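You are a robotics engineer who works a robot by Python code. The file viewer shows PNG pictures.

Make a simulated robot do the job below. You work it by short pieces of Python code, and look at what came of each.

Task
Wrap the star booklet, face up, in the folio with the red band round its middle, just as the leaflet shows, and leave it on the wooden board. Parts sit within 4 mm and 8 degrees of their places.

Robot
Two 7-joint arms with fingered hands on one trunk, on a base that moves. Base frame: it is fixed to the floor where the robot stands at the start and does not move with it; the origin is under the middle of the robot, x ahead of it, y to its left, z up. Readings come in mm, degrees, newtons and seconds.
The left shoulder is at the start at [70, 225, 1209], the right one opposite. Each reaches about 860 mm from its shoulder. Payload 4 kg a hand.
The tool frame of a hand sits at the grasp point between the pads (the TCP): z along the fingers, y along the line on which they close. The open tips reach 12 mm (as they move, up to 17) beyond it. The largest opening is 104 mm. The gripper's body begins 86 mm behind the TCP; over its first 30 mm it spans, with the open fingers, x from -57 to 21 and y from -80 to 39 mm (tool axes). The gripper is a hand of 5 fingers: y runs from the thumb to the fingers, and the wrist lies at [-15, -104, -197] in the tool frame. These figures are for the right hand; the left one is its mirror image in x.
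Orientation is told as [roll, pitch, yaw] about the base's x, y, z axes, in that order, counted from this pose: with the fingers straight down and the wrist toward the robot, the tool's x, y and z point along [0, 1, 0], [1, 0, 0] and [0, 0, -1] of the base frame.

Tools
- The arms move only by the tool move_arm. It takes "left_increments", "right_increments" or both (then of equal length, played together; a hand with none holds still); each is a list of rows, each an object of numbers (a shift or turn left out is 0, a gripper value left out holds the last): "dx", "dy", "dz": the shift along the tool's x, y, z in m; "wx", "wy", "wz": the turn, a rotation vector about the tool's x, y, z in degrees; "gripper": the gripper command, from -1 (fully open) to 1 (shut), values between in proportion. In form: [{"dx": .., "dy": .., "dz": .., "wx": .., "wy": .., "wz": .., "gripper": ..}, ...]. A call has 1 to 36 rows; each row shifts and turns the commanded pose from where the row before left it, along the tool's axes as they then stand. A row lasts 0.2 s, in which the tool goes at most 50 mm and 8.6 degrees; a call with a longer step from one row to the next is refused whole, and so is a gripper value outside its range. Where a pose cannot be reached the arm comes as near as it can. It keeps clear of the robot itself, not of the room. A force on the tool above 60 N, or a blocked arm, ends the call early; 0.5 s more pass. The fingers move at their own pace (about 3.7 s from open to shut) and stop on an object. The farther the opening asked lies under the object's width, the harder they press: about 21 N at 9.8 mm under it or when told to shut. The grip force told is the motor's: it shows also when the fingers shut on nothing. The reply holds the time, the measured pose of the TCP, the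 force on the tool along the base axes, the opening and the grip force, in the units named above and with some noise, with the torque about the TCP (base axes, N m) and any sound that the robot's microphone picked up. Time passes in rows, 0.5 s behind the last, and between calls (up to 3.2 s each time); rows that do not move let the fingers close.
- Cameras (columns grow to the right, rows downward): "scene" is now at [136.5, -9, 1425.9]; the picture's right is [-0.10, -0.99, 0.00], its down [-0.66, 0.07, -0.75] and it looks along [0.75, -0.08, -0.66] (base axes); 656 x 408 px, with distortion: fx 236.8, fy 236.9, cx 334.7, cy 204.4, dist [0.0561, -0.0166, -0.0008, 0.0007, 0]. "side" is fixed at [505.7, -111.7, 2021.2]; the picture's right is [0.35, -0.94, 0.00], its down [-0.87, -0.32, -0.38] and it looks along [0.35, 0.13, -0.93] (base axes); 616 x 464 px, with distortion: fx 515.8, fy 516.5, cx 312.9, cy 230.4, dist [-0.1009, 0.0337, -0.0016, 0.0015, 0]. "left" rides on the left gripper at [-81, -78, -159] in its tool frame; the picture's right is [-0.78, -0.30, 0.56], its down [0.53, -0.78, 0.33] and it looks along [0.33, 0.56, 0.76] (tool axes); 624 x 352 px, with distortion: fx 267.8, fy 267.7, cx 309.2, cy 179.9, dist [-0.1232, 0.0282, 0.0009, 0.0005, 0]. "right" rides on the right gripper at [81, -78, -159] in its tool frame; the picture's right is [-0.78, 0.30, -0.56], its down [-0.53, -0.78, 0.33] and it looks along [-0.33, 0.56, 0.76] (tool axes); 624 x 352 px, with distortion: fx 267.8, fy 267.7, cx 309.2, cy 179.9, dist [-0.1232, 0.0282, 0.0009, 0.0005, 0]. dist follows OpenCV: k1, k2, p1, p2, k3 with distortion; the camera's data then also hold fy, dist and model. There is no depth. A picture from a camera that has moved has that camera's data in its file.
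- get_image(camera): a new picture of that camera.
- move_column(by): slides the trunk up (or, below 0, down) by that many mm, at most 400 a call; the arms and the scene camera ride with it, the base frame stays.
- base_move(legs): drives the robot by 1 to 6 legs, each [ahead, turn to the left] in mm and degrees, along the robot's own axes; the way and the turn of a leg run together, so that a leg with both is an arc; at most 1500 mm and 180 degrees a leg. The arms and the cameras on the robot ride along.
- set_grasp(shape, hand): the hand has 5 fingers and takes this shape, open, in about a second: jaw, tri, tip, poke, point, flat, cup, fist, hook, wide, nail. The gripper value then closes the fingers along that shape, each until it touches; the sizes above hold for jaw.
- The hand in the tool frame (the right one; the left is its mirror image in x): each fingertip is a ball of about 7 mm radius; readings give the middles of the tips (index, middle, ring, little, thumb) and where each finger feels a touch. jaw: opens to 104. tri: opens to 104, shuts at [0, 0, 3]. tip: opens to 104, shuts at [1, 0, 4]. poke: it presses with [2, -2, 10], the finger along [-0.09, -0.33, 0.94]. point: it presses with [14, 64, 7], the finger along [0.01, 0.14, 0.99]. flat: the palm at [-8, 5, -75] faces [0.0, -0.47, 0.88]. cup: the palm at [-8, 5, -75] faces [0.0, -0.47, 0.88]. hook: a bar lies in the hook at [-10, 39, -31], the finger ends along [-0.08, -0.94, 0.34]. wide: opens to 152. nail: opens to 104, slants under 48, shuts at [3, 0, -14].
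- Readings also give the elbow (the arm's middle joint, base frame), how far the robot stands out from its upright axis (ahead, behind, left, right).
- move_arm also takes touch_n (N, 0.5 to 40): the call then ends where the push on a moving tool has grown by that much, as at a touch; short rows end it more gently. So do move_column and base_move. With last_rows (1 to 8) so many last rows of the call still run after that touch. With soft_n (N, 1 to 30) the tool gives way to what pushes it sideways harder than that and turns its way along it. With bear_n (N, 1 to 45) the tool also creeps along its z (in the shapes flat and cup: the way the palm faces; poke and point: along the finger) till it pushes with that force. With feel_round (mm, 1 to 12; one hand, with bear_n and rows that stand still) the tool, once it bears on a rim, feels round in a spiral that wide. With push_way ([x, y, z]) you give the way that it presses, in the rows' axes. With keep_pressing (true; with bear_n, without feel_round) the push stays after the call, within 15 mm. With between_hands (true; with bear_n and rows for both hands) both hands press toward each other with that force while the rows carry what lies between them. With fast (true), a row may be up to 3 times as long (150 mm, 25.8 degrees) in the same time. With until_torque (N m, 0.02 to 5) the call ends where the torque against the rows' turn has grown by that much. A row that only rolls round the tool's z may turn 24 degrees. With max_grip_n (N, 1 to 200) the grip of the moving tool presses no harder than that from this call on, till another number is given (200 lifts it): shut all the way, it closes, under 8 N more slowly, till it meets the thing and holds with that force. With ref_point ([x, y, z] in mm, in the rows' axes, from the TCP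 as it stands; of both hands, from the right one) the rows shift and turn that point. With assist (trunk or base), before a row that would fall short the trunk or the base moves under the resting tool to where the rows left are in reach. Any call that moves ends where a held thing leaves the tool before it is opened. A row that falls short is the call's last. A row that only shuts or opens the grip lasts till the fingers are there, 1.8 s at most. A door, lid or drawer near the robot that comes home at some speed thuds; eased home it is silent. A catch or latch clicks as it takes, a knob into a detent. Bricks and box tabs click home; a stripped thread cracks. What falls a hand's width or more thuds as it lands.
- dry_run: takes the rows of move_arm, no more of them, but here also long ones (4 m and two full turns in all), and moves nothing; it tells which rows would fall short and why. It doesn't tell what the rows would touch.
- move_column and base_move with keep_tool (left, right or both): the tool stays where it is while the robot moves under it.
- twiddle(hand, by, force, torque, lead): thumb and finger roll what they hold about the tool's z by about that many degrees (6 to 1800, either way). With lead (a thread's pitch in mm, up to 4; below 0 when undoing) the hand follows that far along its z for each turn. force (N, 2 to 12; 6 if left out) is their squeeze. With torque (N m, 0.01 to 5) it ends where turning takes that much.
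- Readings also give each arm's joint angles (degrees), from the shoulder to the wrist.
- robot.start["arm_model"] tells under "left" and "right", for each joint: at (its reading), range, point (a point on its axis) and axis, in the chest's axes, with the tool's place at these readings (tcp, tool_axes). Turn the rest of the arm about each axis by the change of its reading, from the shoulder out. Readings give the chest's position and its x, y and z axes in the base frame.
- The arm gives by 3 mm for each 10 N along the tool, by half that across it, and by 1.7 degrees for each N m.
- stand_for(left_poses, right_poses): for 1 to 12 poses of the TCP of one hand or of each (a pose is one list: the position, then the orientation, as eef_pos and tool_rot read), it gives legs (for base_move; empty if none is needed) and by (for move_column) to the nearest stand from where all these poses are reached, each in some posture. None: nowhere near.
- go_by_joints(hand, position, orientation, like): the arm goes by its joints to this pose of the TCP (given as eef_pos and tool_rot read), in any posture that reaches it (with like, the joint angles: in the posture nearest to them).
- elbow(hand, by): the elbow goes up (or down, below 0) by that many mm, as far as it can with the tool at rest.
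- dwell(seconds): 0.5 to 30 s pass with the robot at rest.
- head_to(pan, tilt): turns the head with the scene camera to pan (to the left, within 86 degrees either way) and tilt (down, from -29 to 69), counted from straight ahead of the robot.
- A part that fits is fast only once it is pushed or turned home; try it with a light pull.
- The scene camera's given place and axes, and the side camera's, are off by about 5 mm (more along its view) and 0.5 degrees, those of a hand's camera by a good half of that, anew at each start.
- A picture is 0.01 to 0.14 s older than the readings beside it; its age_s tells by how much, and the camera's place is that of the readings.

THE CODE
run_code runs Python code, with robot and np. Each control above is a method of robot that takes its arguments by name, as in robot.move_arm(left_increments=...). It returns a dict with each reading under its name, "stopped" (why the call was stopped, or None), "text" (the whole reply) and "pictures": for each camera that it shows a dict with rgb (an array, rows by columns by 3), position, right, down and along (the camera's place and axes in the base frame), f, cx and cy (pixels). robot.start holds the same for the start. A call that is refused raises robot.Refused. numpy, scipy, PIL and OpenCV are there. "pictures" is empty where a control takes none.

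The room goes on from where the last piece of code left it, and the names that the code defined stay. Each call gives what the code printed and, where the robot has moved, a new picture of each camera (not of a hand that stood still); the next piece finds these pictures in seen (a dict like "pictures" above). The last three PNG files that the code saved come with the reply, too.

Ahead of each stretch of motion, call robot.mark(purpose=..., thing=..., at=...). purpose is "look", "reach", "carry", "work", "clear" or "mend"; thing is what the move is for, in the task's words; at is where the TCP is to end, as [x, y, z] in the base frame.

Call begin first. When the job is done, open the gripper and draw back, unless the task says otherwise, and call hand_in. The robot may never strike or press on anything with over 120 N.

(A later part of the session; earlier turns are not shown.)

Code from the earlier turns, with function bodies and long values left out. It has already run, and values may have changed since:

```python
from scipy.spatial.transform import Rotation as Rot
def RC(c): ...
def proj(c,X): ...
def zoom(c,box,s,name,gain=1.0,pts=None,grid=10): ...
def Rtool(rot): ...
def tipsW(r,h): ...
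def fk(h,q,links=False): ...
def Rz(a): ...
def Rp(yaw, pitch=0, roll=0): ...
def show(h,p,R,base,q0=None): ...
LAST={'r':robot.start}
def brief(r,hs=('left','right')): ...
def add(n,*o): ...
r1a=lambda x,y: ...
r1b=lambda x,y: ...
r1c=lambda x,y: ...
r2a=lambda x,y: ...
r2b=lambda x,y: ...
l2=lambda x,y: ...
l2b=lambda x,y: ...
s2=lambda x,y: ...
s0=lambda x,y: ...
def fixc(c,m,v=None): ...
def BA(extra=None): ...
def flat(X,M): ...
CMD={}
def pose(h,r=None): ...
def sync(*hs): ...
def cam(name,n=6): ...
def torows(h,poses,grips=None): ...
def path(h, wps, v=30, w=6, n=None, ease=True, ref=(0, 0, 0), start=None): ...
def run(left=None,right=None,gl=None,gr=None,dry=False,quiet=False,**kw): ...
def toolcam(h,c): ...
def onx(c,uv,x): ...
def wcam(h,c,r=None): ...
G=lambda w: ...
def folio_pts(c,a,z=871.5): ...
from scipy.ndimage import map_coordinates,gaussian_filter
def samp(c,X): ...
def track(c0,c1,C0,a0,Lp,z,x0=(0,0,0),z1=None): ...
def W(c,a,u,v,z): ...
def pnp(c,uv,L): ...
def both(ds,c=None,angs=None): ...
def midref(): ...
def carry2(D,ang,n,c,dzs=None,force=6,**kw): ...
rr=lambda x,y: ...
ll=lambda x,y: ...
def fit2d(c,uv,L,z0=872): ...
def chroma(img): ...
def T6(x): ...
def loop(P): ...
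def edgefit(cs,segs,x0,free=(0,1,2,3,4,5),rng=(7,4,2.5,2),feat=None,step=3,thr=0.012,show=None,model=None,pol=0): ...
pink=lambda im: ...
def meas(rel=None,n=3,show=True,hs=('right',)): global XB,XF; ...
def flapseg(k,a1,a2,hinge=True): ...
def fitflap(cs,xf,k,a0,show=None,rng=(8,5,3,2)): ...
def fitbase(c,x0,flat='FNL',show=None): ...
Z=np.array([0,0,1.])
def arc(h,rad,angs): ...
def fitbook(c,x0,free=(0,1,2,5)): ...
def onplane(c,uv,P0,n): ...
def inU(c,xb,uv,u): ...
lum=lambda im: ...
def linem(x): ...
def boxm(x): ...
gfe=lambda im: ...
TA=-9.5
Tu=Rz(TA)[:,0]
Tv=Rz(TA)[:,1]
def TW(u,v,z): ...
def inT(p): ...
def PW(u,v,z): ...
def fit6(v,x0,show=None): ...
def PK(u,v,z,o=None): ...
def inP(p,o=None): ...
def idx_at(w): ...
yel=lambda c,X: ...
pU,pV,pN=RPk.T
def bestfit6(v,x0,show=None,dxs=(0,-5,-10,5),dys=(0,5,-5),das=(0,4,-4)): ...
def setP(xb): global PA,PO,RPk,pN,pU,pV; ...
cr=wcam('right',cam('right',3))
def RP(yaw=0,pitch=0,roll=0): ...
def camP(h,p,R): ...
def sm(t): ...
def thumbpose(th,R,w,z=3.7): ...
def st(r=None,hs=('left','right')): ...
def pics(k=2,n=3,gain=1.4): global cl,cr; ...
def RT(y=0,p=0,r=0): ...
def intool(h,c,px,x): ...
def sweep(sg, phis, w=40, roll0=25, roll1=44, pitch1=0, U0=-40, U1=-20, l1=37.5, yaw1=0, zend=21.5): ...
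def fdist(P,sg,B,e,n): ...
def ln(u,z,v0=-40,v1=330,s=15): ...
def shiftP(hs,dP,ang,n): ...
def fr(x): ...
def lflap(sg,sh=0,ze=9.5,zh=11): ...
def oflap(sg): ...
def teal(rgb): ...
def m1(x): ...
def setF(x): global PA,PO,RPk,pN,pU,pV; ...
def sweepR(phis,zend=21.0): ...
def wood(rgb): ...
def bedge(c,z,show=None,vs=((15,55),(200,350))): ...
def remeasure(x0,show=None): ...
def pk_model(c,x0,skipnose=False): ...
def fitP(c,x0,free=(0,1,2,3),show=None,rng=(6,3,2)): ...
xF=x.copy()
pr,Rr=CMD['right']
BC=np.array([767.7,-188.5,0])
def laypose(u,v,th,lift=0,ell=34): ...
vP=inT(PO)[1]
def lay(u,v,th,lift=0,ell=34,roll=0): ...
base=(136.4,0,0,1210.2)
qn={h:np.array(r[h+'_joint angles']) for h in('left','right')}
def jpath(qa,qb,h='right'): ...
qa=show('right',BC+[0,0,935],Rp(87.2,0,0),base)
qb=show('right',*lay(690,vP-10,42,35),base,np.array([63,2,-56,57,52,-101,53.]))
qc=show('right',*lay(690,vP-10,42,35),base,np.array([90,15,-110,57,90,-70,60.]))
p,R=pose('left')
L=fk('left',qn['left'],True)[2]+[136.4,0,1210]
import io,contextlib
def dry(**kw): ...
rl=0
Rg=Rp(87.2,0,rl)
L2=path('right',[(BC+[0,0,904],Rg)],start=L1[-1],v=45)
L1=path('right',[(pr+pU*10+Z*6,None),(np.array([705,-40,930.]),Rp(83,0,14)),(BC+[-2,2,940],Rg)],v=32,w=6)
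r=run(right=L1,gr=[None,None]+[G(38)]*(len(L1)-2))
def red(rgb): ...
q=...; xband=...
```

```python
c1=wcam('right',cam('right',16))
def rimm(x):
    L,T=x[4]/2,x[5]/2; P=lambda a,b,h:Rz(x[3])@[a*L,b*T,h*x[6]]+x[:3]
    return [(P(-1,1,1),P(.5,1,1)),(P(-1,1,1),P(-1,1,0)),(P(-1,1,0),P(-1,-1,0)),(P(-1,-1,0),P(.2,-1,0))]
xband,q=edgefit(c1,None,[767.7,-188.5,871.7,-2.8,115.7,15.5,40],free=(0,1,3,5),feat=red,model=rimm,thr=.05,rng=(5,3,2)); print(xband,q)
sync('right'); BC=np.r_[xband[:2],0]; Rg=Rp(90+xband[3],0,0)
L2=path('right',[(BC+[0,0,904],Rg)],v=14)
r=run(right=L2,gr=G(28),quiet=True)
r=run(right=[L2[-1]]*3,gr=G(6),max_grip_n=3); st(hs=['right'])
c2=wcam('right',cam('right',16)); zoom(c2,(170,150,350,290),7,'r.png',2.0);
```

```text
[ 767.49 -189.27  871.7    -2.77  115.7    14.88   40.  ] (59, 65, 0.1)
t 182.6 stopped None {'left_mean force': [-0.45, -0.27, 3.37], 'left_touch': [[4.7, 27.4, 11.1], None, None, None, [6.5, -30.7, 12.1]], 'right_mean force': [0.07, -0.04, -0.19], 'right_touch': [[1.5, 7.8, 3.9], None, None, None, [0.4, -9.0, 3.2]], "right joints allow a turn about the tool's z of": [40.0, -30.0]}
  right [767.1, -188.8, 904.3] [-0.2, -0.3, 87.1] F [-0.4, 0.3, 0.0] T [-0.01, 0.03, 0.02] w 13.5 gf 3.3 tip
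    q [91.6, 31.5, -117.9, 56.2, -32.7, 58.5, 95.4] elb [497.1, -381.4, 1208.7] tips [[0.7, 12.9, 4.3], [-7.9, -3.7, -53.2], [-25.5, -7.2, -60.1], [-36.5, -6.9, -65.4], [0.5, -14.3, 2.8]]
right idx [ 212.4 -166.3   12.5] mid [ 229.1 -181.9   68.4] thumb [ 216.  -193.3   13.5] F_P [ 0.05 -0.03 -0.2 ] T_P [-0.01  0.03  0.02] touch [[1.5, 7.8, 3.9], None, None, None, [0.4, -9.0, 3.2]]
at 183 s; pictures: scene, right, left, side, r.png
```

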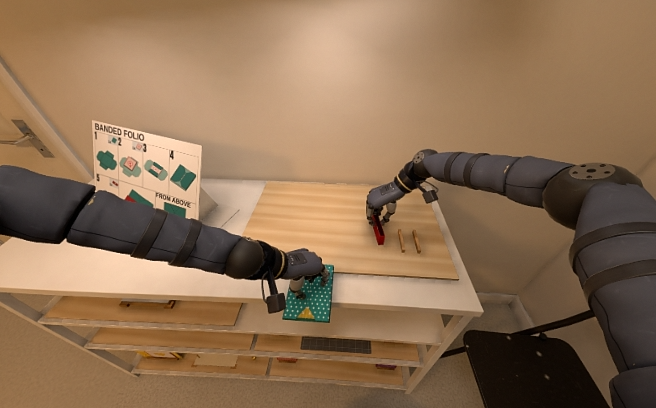

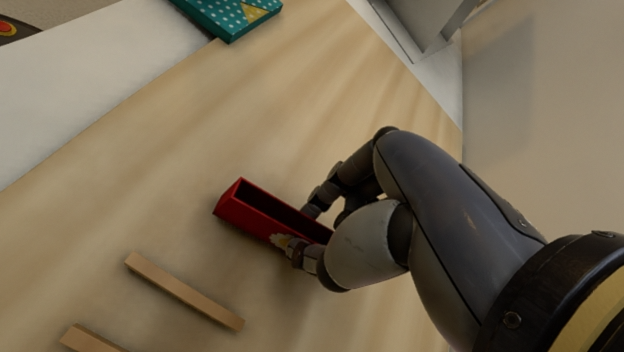

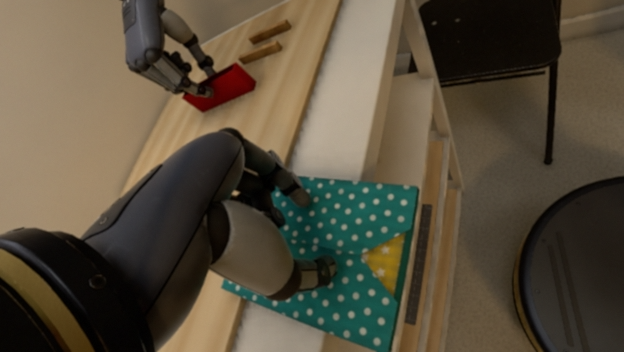

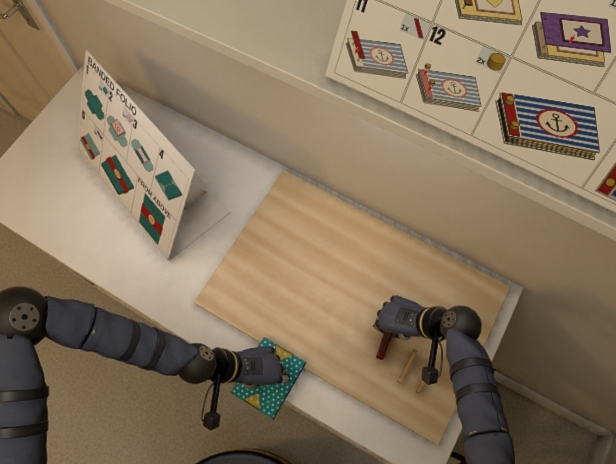

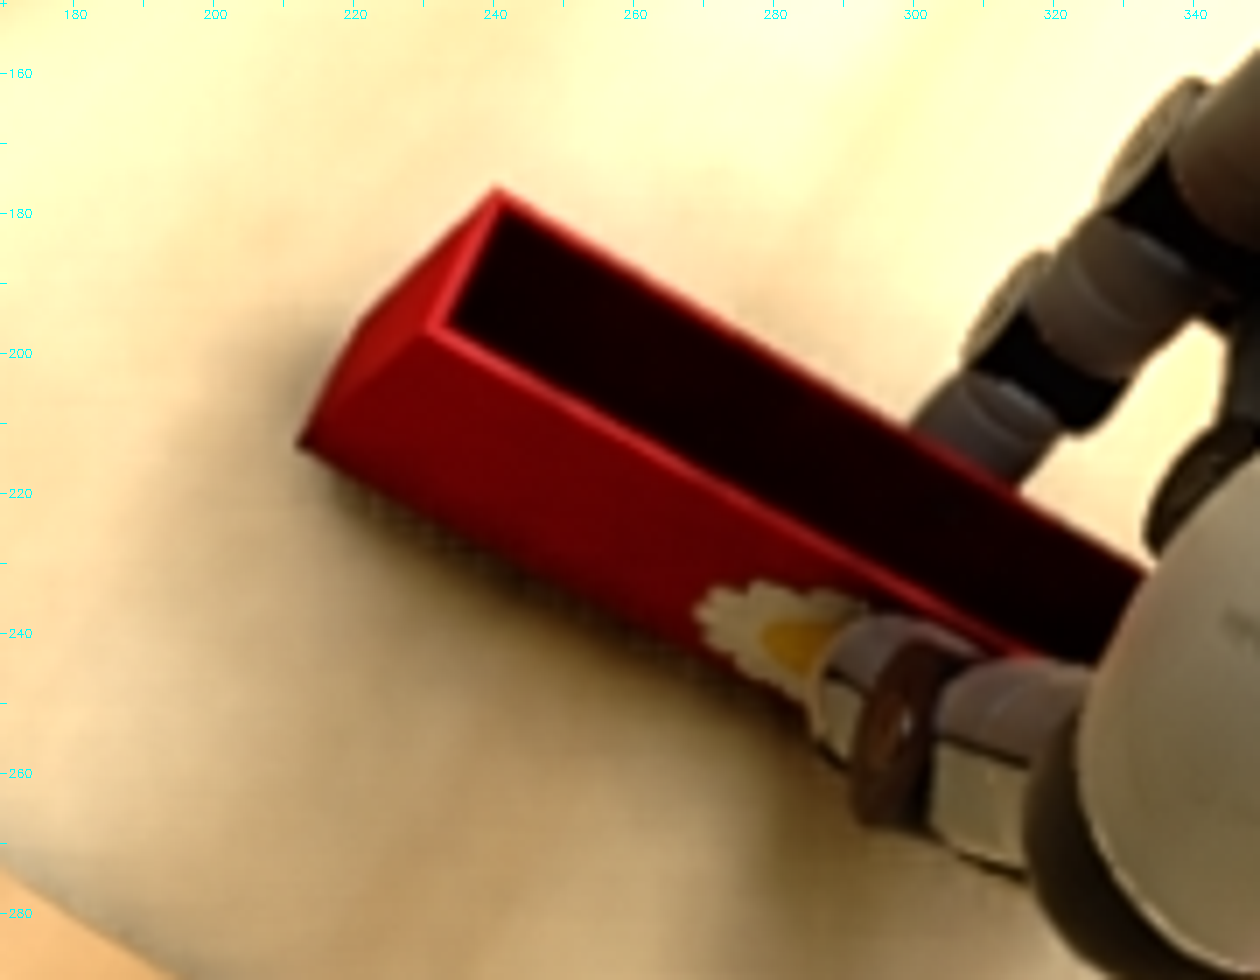

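```python
Rb_=Rz(xband[3]); o=np.r_[xband[:2],911.5]
lin=(np.clip(c2['rgb'],0,255)/255)**2.2
ys=np.arange(-12,12.01,.4); prof=[]
for y in ys:
    P=np.array([o+Rb_@[a,y,0] for a in np.arange(-45,-15,.5)]); uv=proj(c2,P)
    prof.append([map_coordinates(lin[...,k],[uv[:,1],uv[:,0]],order=3).mean() for k in range(3)])
prof=np.array(prof)
for y,p in zip(ys,prof): print(round(y,1),(p*1000).round(0))
```

```text
-12.0 [22.  1.  0.]
-11.6 [22.  0.  0.]
-11.2 [22.  0.  0.]
-10.8 [22.  0.  0.]
-10.4 [23.  0.  0.]
-10.0 [24.  0.  0.]
-9.6 [24.  0.  0.]
-9.2 [25.  0.  0.]
-8.8 [27.  0.  0.]
-8.4 [31. -0. -0.]
-8.0 [42.  0.  0.]
-7.6 [59.  1.  1.]
-7.2 [69.  2.  2.]
-6.8 [60.  2.  1.]
-6.4 [38.  1.  1.]
-6.0 [17.  0.  0.]
-5.6 [ 6. -0. -0.]
-5.2 [2. 0. 0.]
-4.8 [ 1. -0. -0.]
-4.4 [ 0. -0. -0.]
-4.0 [0. 0. 0.]
-3.6 [0. 0. 0.]
-3.2 [0. 0. 0.]
-2.8 [0. 0. 0.]
-2.4 [0. 0. 0.]
-2.0 [0. 0. 0.]
-1.6 [0. 0. 0.]
-1.2 [0. 0. 0.]
-0.8 [0. 0. 0.]
-0.4 [1. 0. 0.]
0.0 [1. 0. 0.]
0.4 [1. 0. 0.]
0.8 [1. 0. 0.]
1.2 [1. 0. 0.]
1.6 [1. 0. 0.]
2.0 [1. 0. 0.]
2.4 [1. 0. 0.]
2.8 [1. 0. 0.]
3.2 [1. 0. 0.]
3.6 [1. 0. 0.]
4.0 [ 1. -0.  0.]
4.4 [1. 0. 0.]
4.8 [ 1. -0. -0.]
5.2 [ 1. -0. -0.]
5.6 [2. 0. 0.]
6.0 [4. 0. 0.]
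6.4 [ 9. -0. -0.]
6.8 [19.  0.  0.]
7.2 [39.  3.  1.]
7.6 [69. 12.  6.]
8.0 [113.  36.  21.]
8.4 [166.  78.  47.]
8.8 [206. 119.  72.]
9.2 [220. 143.  86.]
9.6 [217. 151.  88.]
10.0 [212. 152.  87.]
10.4 [209. 152.  86.]
10.8 [210. 153.  86.]
11.2 [211. 155.  86.]
11.6 [214. 156.  87.]
12.0 [217. 158.  88.]
at 183 s; pictures: none, as the robot has not moved
```

```python
sync('right')
vias=[(np.array([728,-140,940.]),Rp(55,15,0)),(np.array([720,-110,942.]),Rp(20,15,0))]
L3=path('right',[(BC+[-3,4,922],Rp(83,2,0))]+vias+[lay(684,vP-14,38,20,34.6),lay(667,vP,45,6,34.6)],v=22,w=7.2)
t=dry(right=L3); print(len(L3),t)
if 'every row' in t:
    robot.mark(purpose='carry',thing='red band',at=lay(667,vP,45,0,34.6)[0].round().tolist())
    r=run(right=L3); st(); pics(n=6)
```

```text
25 every row is in reach
t 188.2 stopped None {'left_touch': [[4.3, 29.0, 12.3], None, None, None, [5.7, -30.5, 12.5]], 'right_touch': [[1.3, 7.4, 3.5], None, None, None, [0.0, -7.5, 3.1]], "right joints allow a turn about the tool's z of": [30.0, -80.0]}
  right [695.5, 5.2, 904.1] [-0.7, 45.0, -9.9] F [-0.3, -0.4, 1.3] T [-0.01, -0.04, -0.02] w 13.5 gf 2.8 tip
    q [91.3, 1.9, -115.3, 50.5, 114.2, -76.8, 53.2] elb [541.5, -217.5, 1207.3] tips [[0.7, 12.9, 4.3], [-7.9, -3.7, -53.2], [-25.5, -7.2, -60.1], [-36.5, -6.9, -65.4], [0.0, -14.6, 3.1]]
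left idx [ 12.7 -32.7  18.7] mid [ 7.1  2.2 66.8] thumb [-20.   12.2  19. ] F_P [-0.43  1.49  3.87] T_P [-0.05 -0.02  0.02] touch [[4.3, 29.0, 12.3], None, None, None, [5.7, -30.5, 12.5]]
right idx [116.8   0.6  14.6] mid [151.4  -7.2  63.5] thumb [100.6  -0.   36.9] F_P [-0.08 -0.44  1.32] T_P [-0.01 -0.04 -0.02] touch [[1.3, 7.4, 3.5], None, None, None, [0.0, -7.5, 3.1]]
at 188 s; pictures: scene, right, side, l.png, r.png
```

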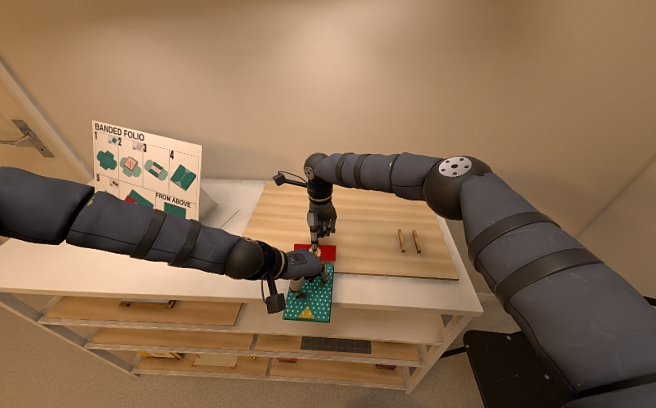

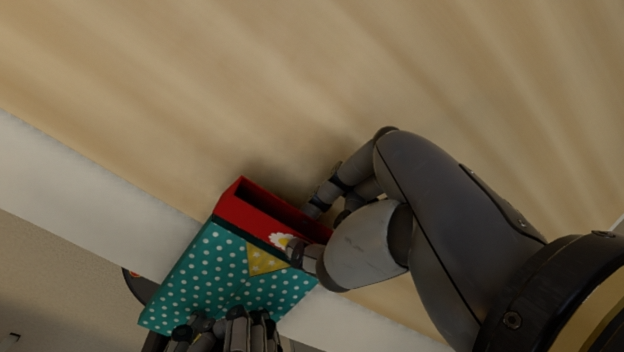

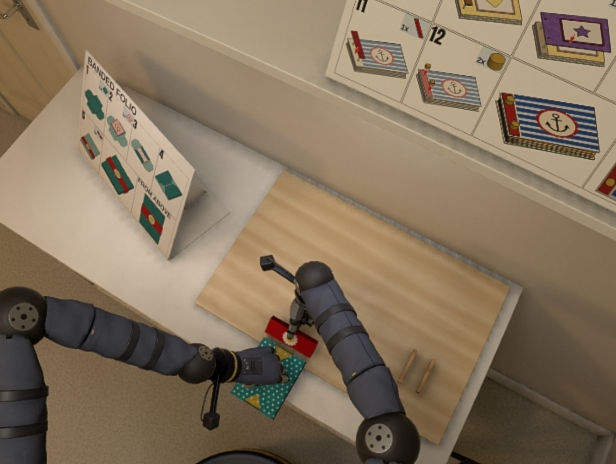

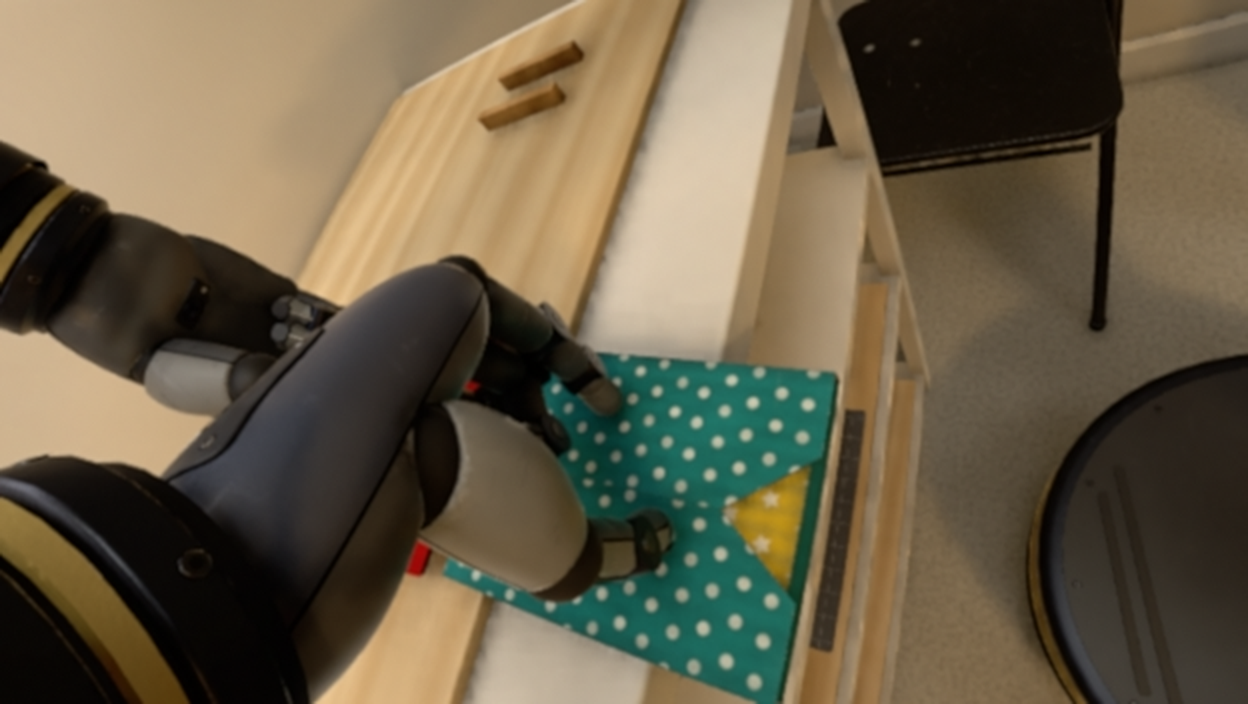

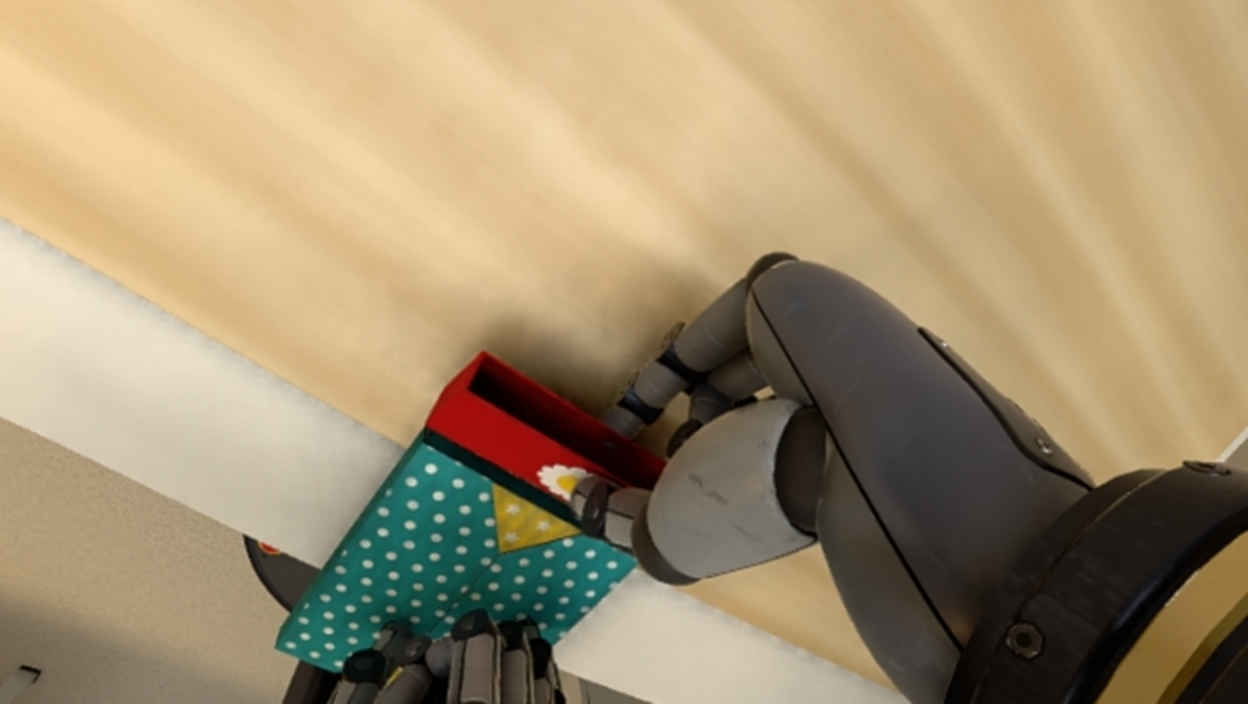

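```python
x,q=fitP(cr,xF[:4],show='r2.png',rng=(8,4,2.5,2)); print(x,q,inT(fr(x)[0])); print(fitP(cr,x,free=(0,2,3,4,5)))
p,R=pose('right'); Rt=np.array([[-1,0,0],[0,1,0],[0,0,-1.]])
def heldm(y):
    S=np.array(rimm([0,0,0,0,115.7,15.5,40]),float)-[0,0,32.6]
    return (S@Rot.from_rotvec(np.radians(y[3:6])).as_matrix().T+y[:3])@(R@Rt).T+p
y,q=edgefit(cr,None,np.zeros(6),free=(0,1,4,5),feat=red,model=heldm,thr=.05,rng=(4,3,2),show='r.png'); print(y,q)
cb=p+R@Rt@y[:3]; print('band centre',inT(cb),'yaw',np.degrees(np.arctan2(-R[0,0],R[1,0])))
o,Rq=fr(x); print('packet',inT(o+Rq@[70,0,0]),np.degrees(np.arctan2(Rq[1,0],Rq[0,0])),(cb-o)@Rq)
```

```text
[-26.92   9.24  -2.15 -17.29  -0.7   -0.7 ] (87, 198, 0.25) [576.  120.9 861.8]
(array([-24.88,   9.24,   1.16, -17.4 ,  -0.66,  -3.04]), (94, 199, 0.26))
[-0.37  0.67  0.    0.    0.27  1.24] (32, 65, 0.13)
band centre [685.6 120.3 903.6] yaw -9.405012939454657
packet [645.6 120.1 869.7] -10.1629676558032 [113.53694523   0.75024632  29.25759222]
at 188 s; pictures: r2.png, r.png
```

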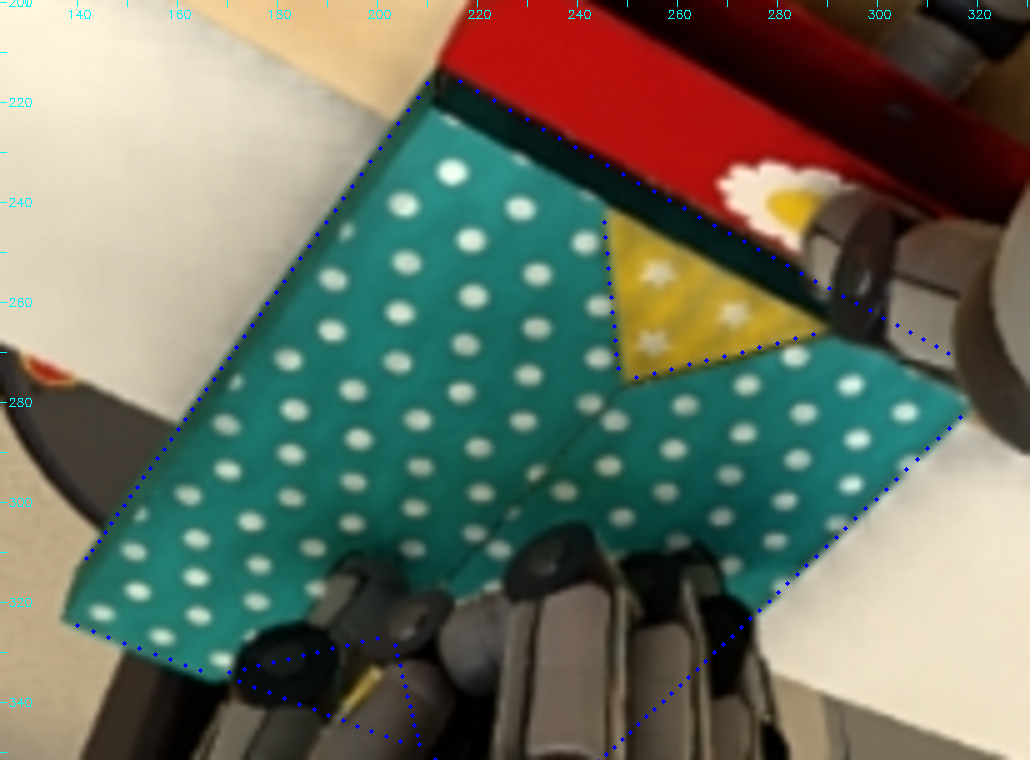

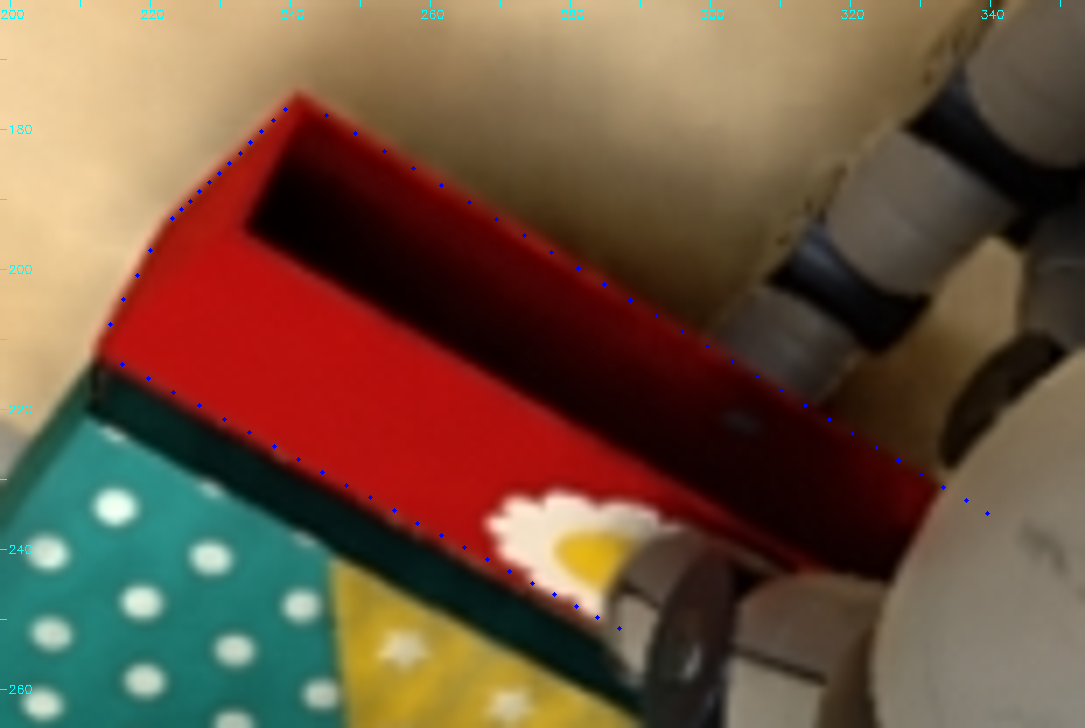

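```python
sync('right'); p,R=CMD['right']
Lr=[(p-Tv*.7*min(1,i/3)-Z*1.5*i,R) for i in range(1,7)]
r=run(right=Lr,touch_n=1.8); st(hs=['right']); print(inT(tipsW(r,'right')[0]))
cr=wcam('right',cam('right',5)); zoom(cr,(170,130,390,310),5,'r.png',1.6);
```

```text
t 190.0 stopped stopped in row 6 (right hand): the force on the tool changed by as much as was asked; the commanded pose now lies on the row's line, as far along as the tool got {'left_touch': [[6.0, 29.3, 10.8], None, None, None, [6.1, -29.8, 10.8]], 'right_touch': [[0.7, 6.9, 3.5], None, None, None, [-0.3, -7.9, 3.1]], "right joints allow a turn about the tool's z of": [30.0, -80.0], 'stopped in row 6 (right hand)': "the force on the tool changed by as much as was asked; the commanded pose now lies on the row's line, as far along as the tool got"}
  right [696.4, 3.3, 897.9] [-0.8, 45.0, -9.9] F [0.8, 0.4, 0.2] T [0.01, 0.0, -0.02] w 13.5 gf 3.1 tip
    q [90.7, 1.8, -115.2, 50.2, 113.7, -76.4, 53.1] elb [540.4, -216.5, 1206.9] tips [[0.7, 12.9, 4.3], [-7.9, -3.7, -53.2], [-25.5, -7.2, -60.1], [-36.5, -6.9, -65.4], [0.0, -14.6, 3.1]]
right idx [117.3  -1.2   8.3] mid [152.   -8.9  57.2] thumb [101.1  -1.8  30.6] F_P [0.74 0.53 0.12] T_P [ 0.01  0.   -0.02] touch [[0.7, 6.9, 3.5], None, None, None, [-0.3, -7.9, 3.1]]
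[692.4 118.8 885.7]
at 190 s; pictures: scene, right, side, r.png
```

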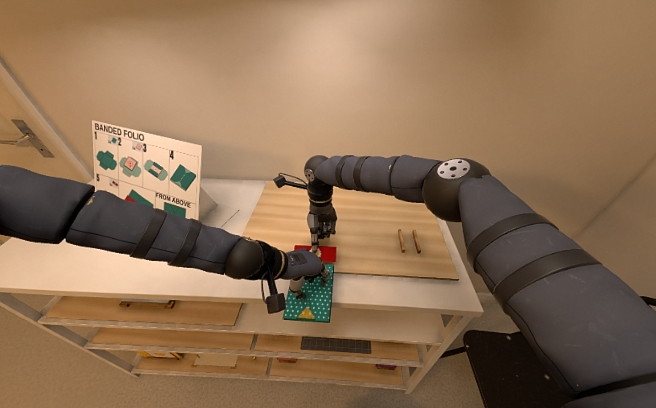

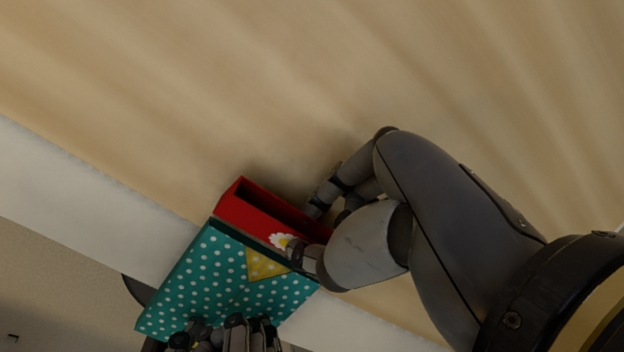

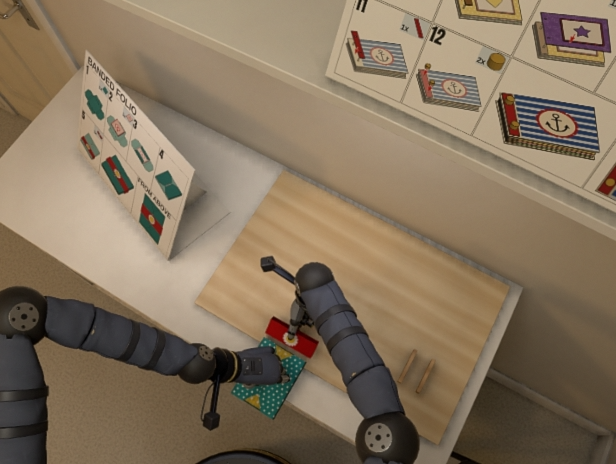

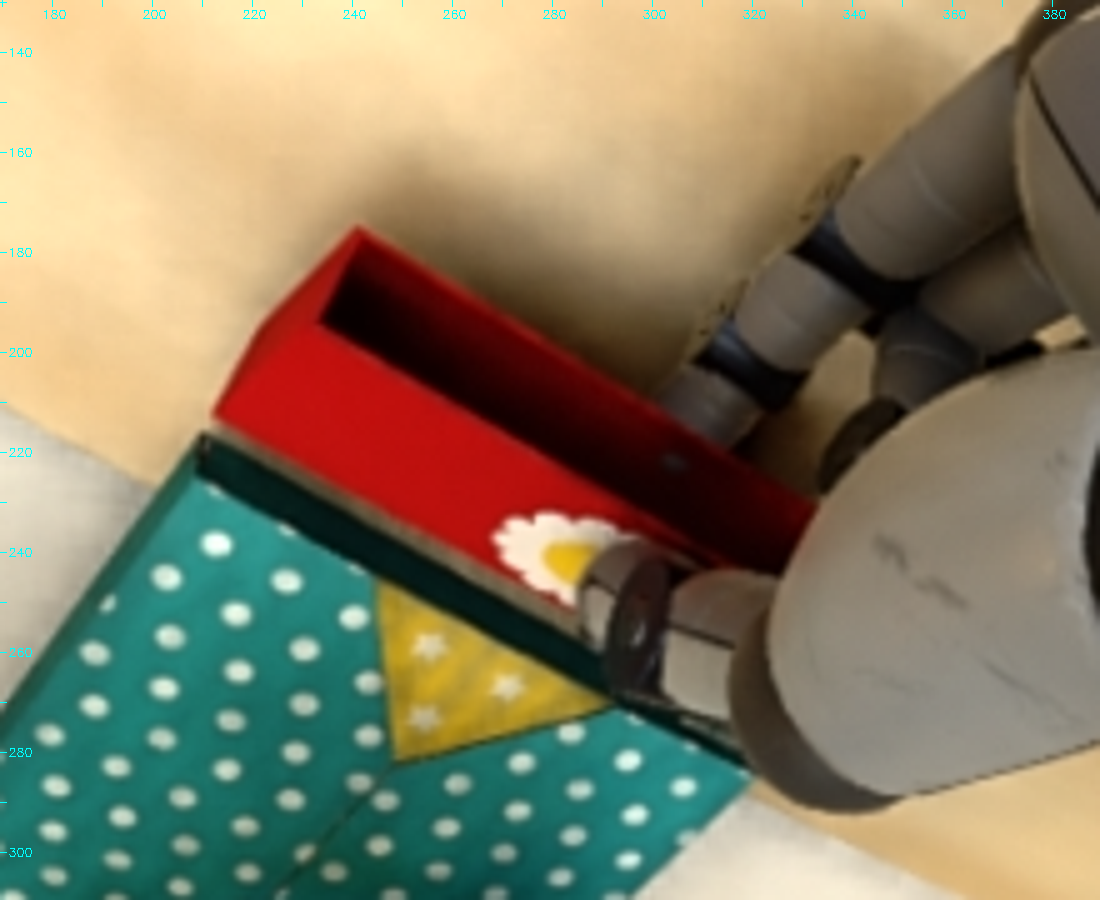

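```python
sync('right'); p,R=CMD['right']
Lr=[(p+Z*z+Tu*u+Tv*.5,R) for z,u in((1.3,0),(2.6,0),(3.9,0),(5,1),(5,4),(5,8),(5,13),(5.5,19),(8,25))]
gr=[G(w) for w in(19,25,31,36)]
t=dry(right=Lr,gr=gr); print(t)
if 'every row' in t:
    robot.mark(purpose='clear',thing='red band',at=Lr[-1][0].round().tolist())
    r=run(right=Lr,gr=gr); st(); pics(n=6); print(r.get('sound'))
```

```text
every row is in reach
t 192.2 stopped None {'left_touch': [[5.3, 28.9, 10.7], None, None, None, [5.6, -30.5, 10.0]], "right joints allow a turn about the tool's z of": [20.0, -60.0]}
  right [720.5, -0.0, 905.1] [-0.7, 45.0, -9.9] F [-0.2, -1.0, 0.1] T [-0.02, 0.03, 0.01] w 35.4 gf 0.0 tip
    q [89.0, -1.8, -113.7, 38.9, 114.0, -80.3, 46.7] elb [534.5, -198.3, 1193.5] tips [[-0.7, 25.5, 4.0], [-9.0, -3.6, -47.5], [-24.6, -7.0, -55.3], [-37.2, -8.0, -62.3], [-0.3, -25.9, 2.8]]
left idx [ 10.5 -30.1  18.9] mid [ 5.6  4.  66.6] thumb [-21.7  13.9  18.9] F_P [-0.2  -0.16  1.63] T_P [-0.02 -0.    0.02] touch [[5.3, 28.9, 10.7], None, None, None, [5.6, -30.5, 10.0]]
right idx [150.3  -1.7   3.1] mid [172.5  -9.3  58. ] thumb [119.2  -1.2  44. ] F_P [-0.02 -1.02  0.11] T_P [-0.02  0.03  0.01] touch None
None
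at 192 s; pictures: scene, right, side, l.png, r.png
```

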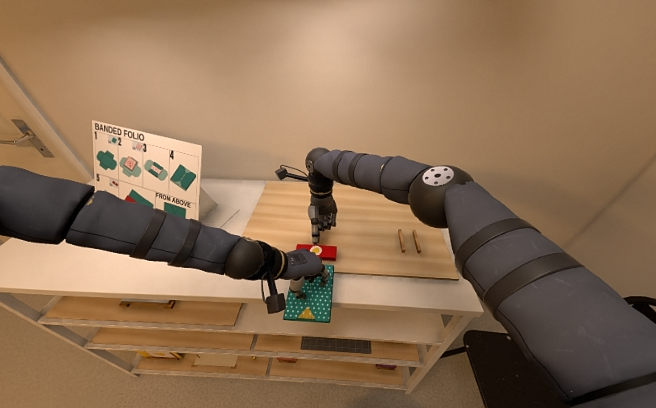

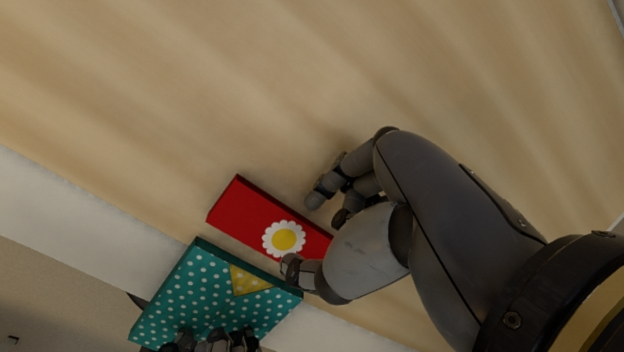

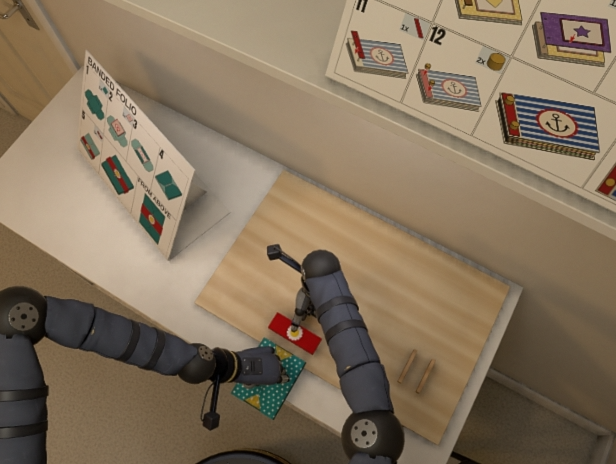

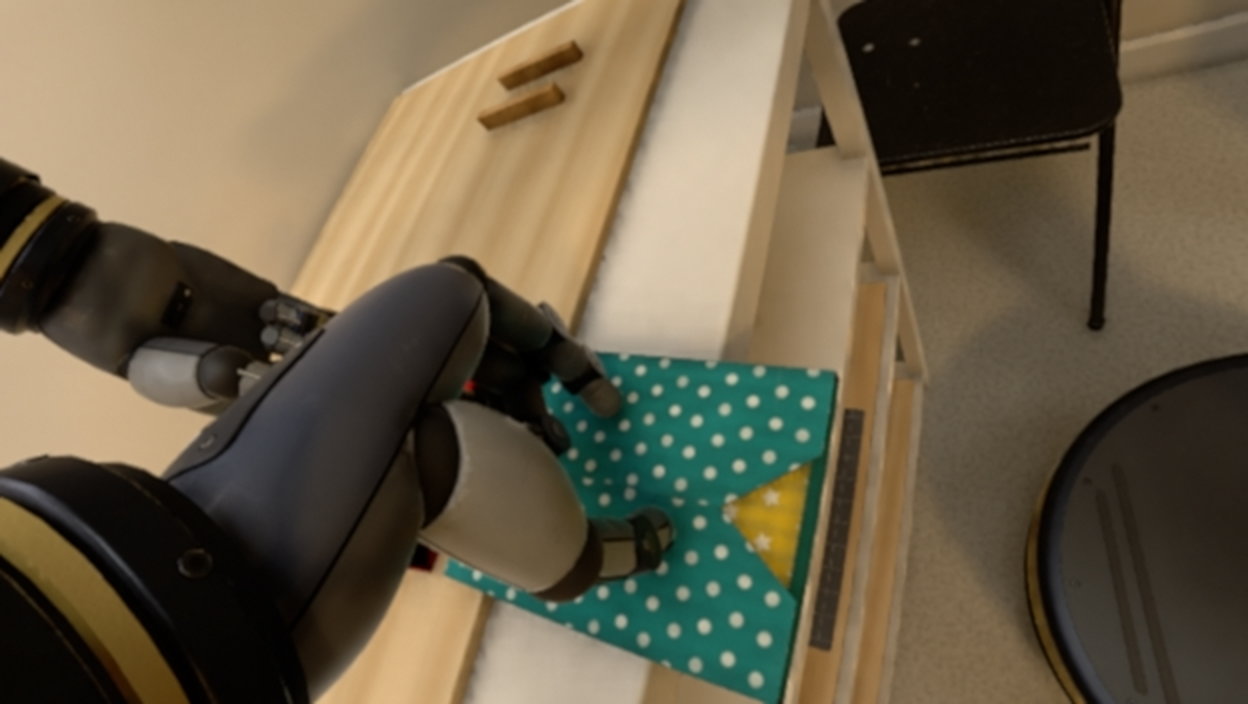

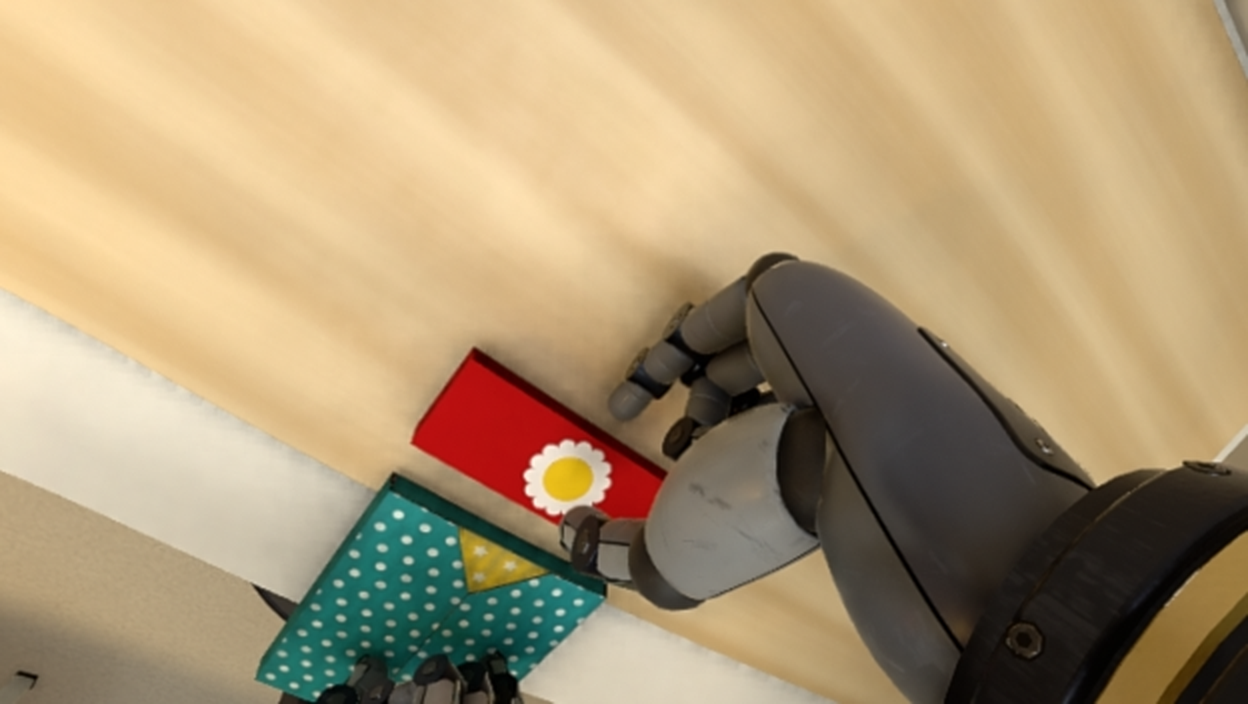

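```python
from scipy.spatial import ConvexHull
BX=np.array([(a*20,b*57.85,h*15.6) for a in(-1,1) for b in(-1,1) for h in(0,1)])
def bfr(y): return TW(*y[:3]),Rz(y[3])@Rot.from_euler('y',-y[4],degrees=True).as_matrix()
def fitB(c,y0,free=(0,1,3),show=None,rng=(7,4,2)):
    o,R=bfr(y0); hv=ConvexHull(proj(c,BX@R.T+o)).vertices
    S=np.array([(BX[hv[i]],BX[hv[(i+1)%len(hv)]]) for i in range(len(hv))])
    def m(y):
        o,R=bfr(y); return S@R.T+o
    return edgefit(c,None,y0,free=free,feat=red,model=m,thr=.05,rng=rng,show=show)
yB,q=fitB(cr,[687,119,869,-10,0],free=(0,1,2,3),show='r.png'); print(yB,q)
x,q=fitP(cr,xF[:4],rng=(8,4,2.5,2)); print(x,q,inT(fr(x)[0]))
sync('right'); p,R=CMD['right']; Rq=Rp(80,0,19)
for via in((TW(712,118,930),Rp(25,-24,8)),(TW(706,118,930),Rp(30,-20,5))):
    Lr=path('right',[(p+Z*10,Rp(-5,-41,0)),via,(TW(719,119.5,903),Rp(78,0,19)),(TW(719,119.5,887),Rq)],v=15,w=7.5)
    print(len(Lr),dry(right=Lr))
```

```text
[687.87 118.07 865.36 -10.5    0.  ] (70, 106, 0.06)
[-27.52   7.95  -2.83 -17.11  -0.7   -0.7 ] (102, 198, 0.14) [575.9 119.5 861.1]
17 every row is in reach
18 every row is in reach
at 192 s; pictures: scene, side, r.png
```

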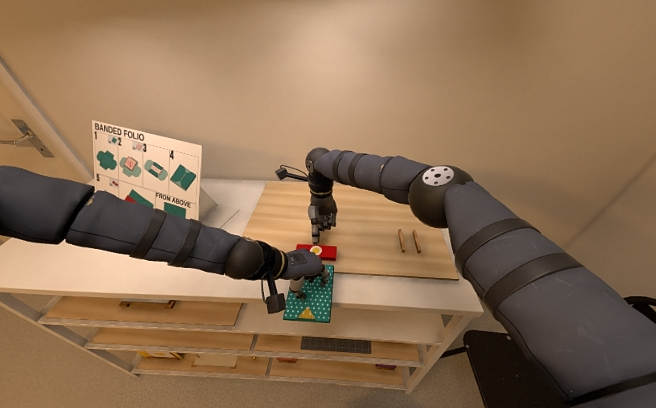

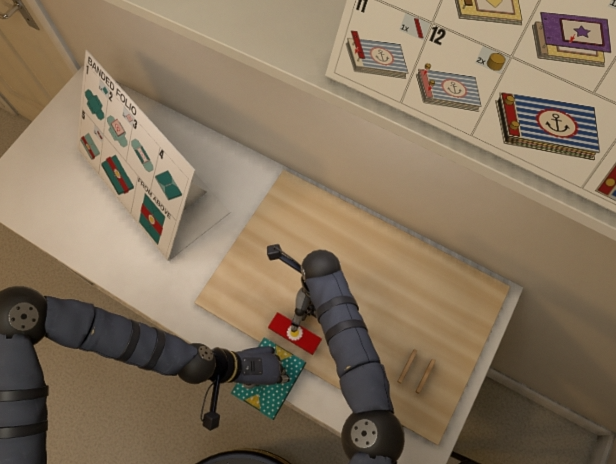

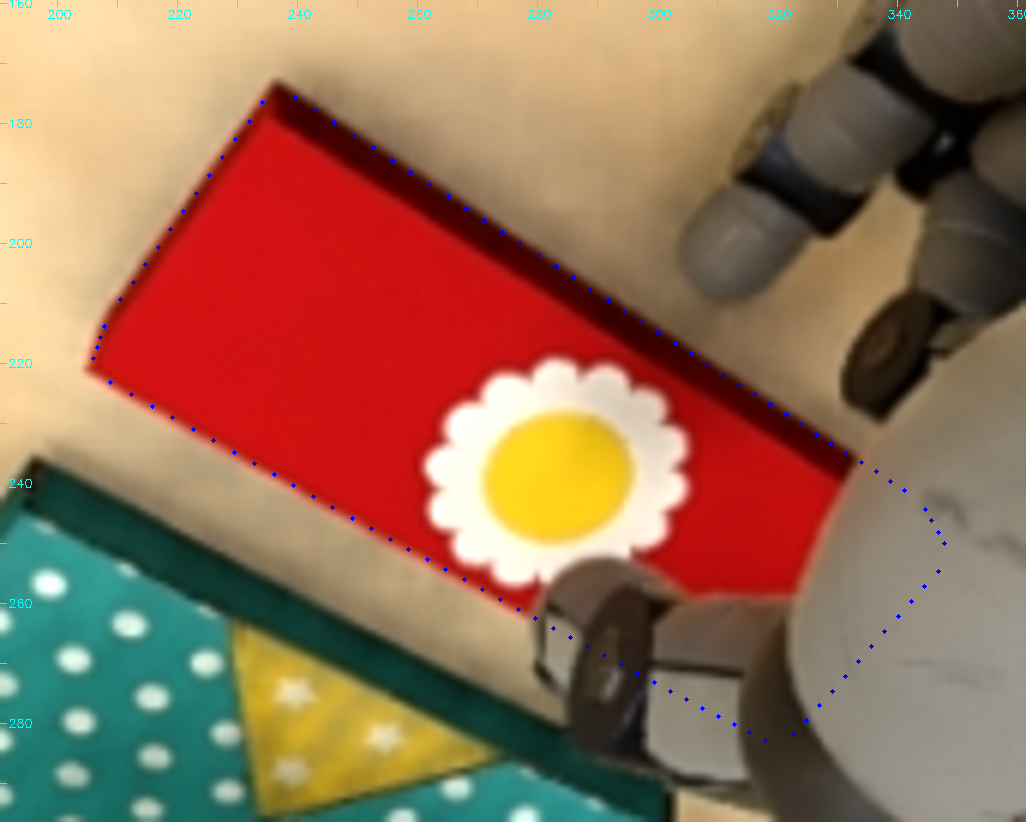

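```python
Lr=path('right',[(p+Z*10,Rp(-5,-41,0)),(TW(712,118,930),Rp(25,-24,8)),(TW(722,119,905),Rp(77,0,19)),(TW(723,119,890),Rq)],v=15,w=7.5)
robot.mark(purpose='reach',thing='red band',at=Lr[-1][0].round().tolist())
r=run(right=Lr,gr=[None]*6+[G(70)]*(len(Lr)-6)); st(); pics(n=8)
yB,q=fitB(cr,yB,free=(0,1,2,3),show='r2.png'); print(yB,q)
x,q=fitP(cr,xF[:4],rng=(8,4,2.5,2),show='l.png'); print(x,q,inT(fr(x)[0])); print(inT(tipsW(r,'right')[0]),inT(tipsW(r,'right')[4]))
```

```text
t 195.9 stopped None {'left_touch': [[6.1, 28.4, 11.6], None, None, None, [6.5, -30.6, 10.9]], "right joints allow a turn about the tool's z of": [150.0, -10.0]}
  right [732.8, -1.0, 890.8] [19.0, -0.5, 79.9] F [0.3, -0.6, 0.6] T [-0.01, 0.02, -0.01] w 69.0 gf 0.0 tip
    q [75.1, 10.6, -86.3, 42.4, 121.2, -69.8, -52.8] elb [526.2, -267.5, 1127.3] tips [[-0.4, 42.4, 3.7], [-9.0, -3.6, -47.5], [-24.6, -7.0, -55.3], [-37.2, -8.0, -62.3], [-1.0, -42.5, 2.8]]
left idx [ 11.2 -30.8  18.2] mid [ 5.7  3.7 66.6] thumb [-21.6  13.8  18.9] F_P [-0.71  0.86  2.29] T_P [0.05 0.02 0.02] touch [[6.1, 28.4, 11.6], None, None, None, [6.5, -30.6, 10.9]]
right idx [147.2  42.6   6.6] mid [176.7  -3.8  48.9] thumb [147.6 -42.3   6.7] F_P [ 0.46 -0.54  0.55] T_P [-0.01  0.02 -0.01] touch None
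[686.51 120.33 869.34 -10.34   0.  ] (95, 106, 0.12)
[-28.49  10.07  -0.57 -16.84  -0.7   -0.7 ] (100, 198, 0.16) [574.1 121.2 863.2]
[722.5 162.4 887.5] [722.5  77.5 887.5]
at 196 s; pictures: scene, right, side, r.png, r2.png, l.png
```

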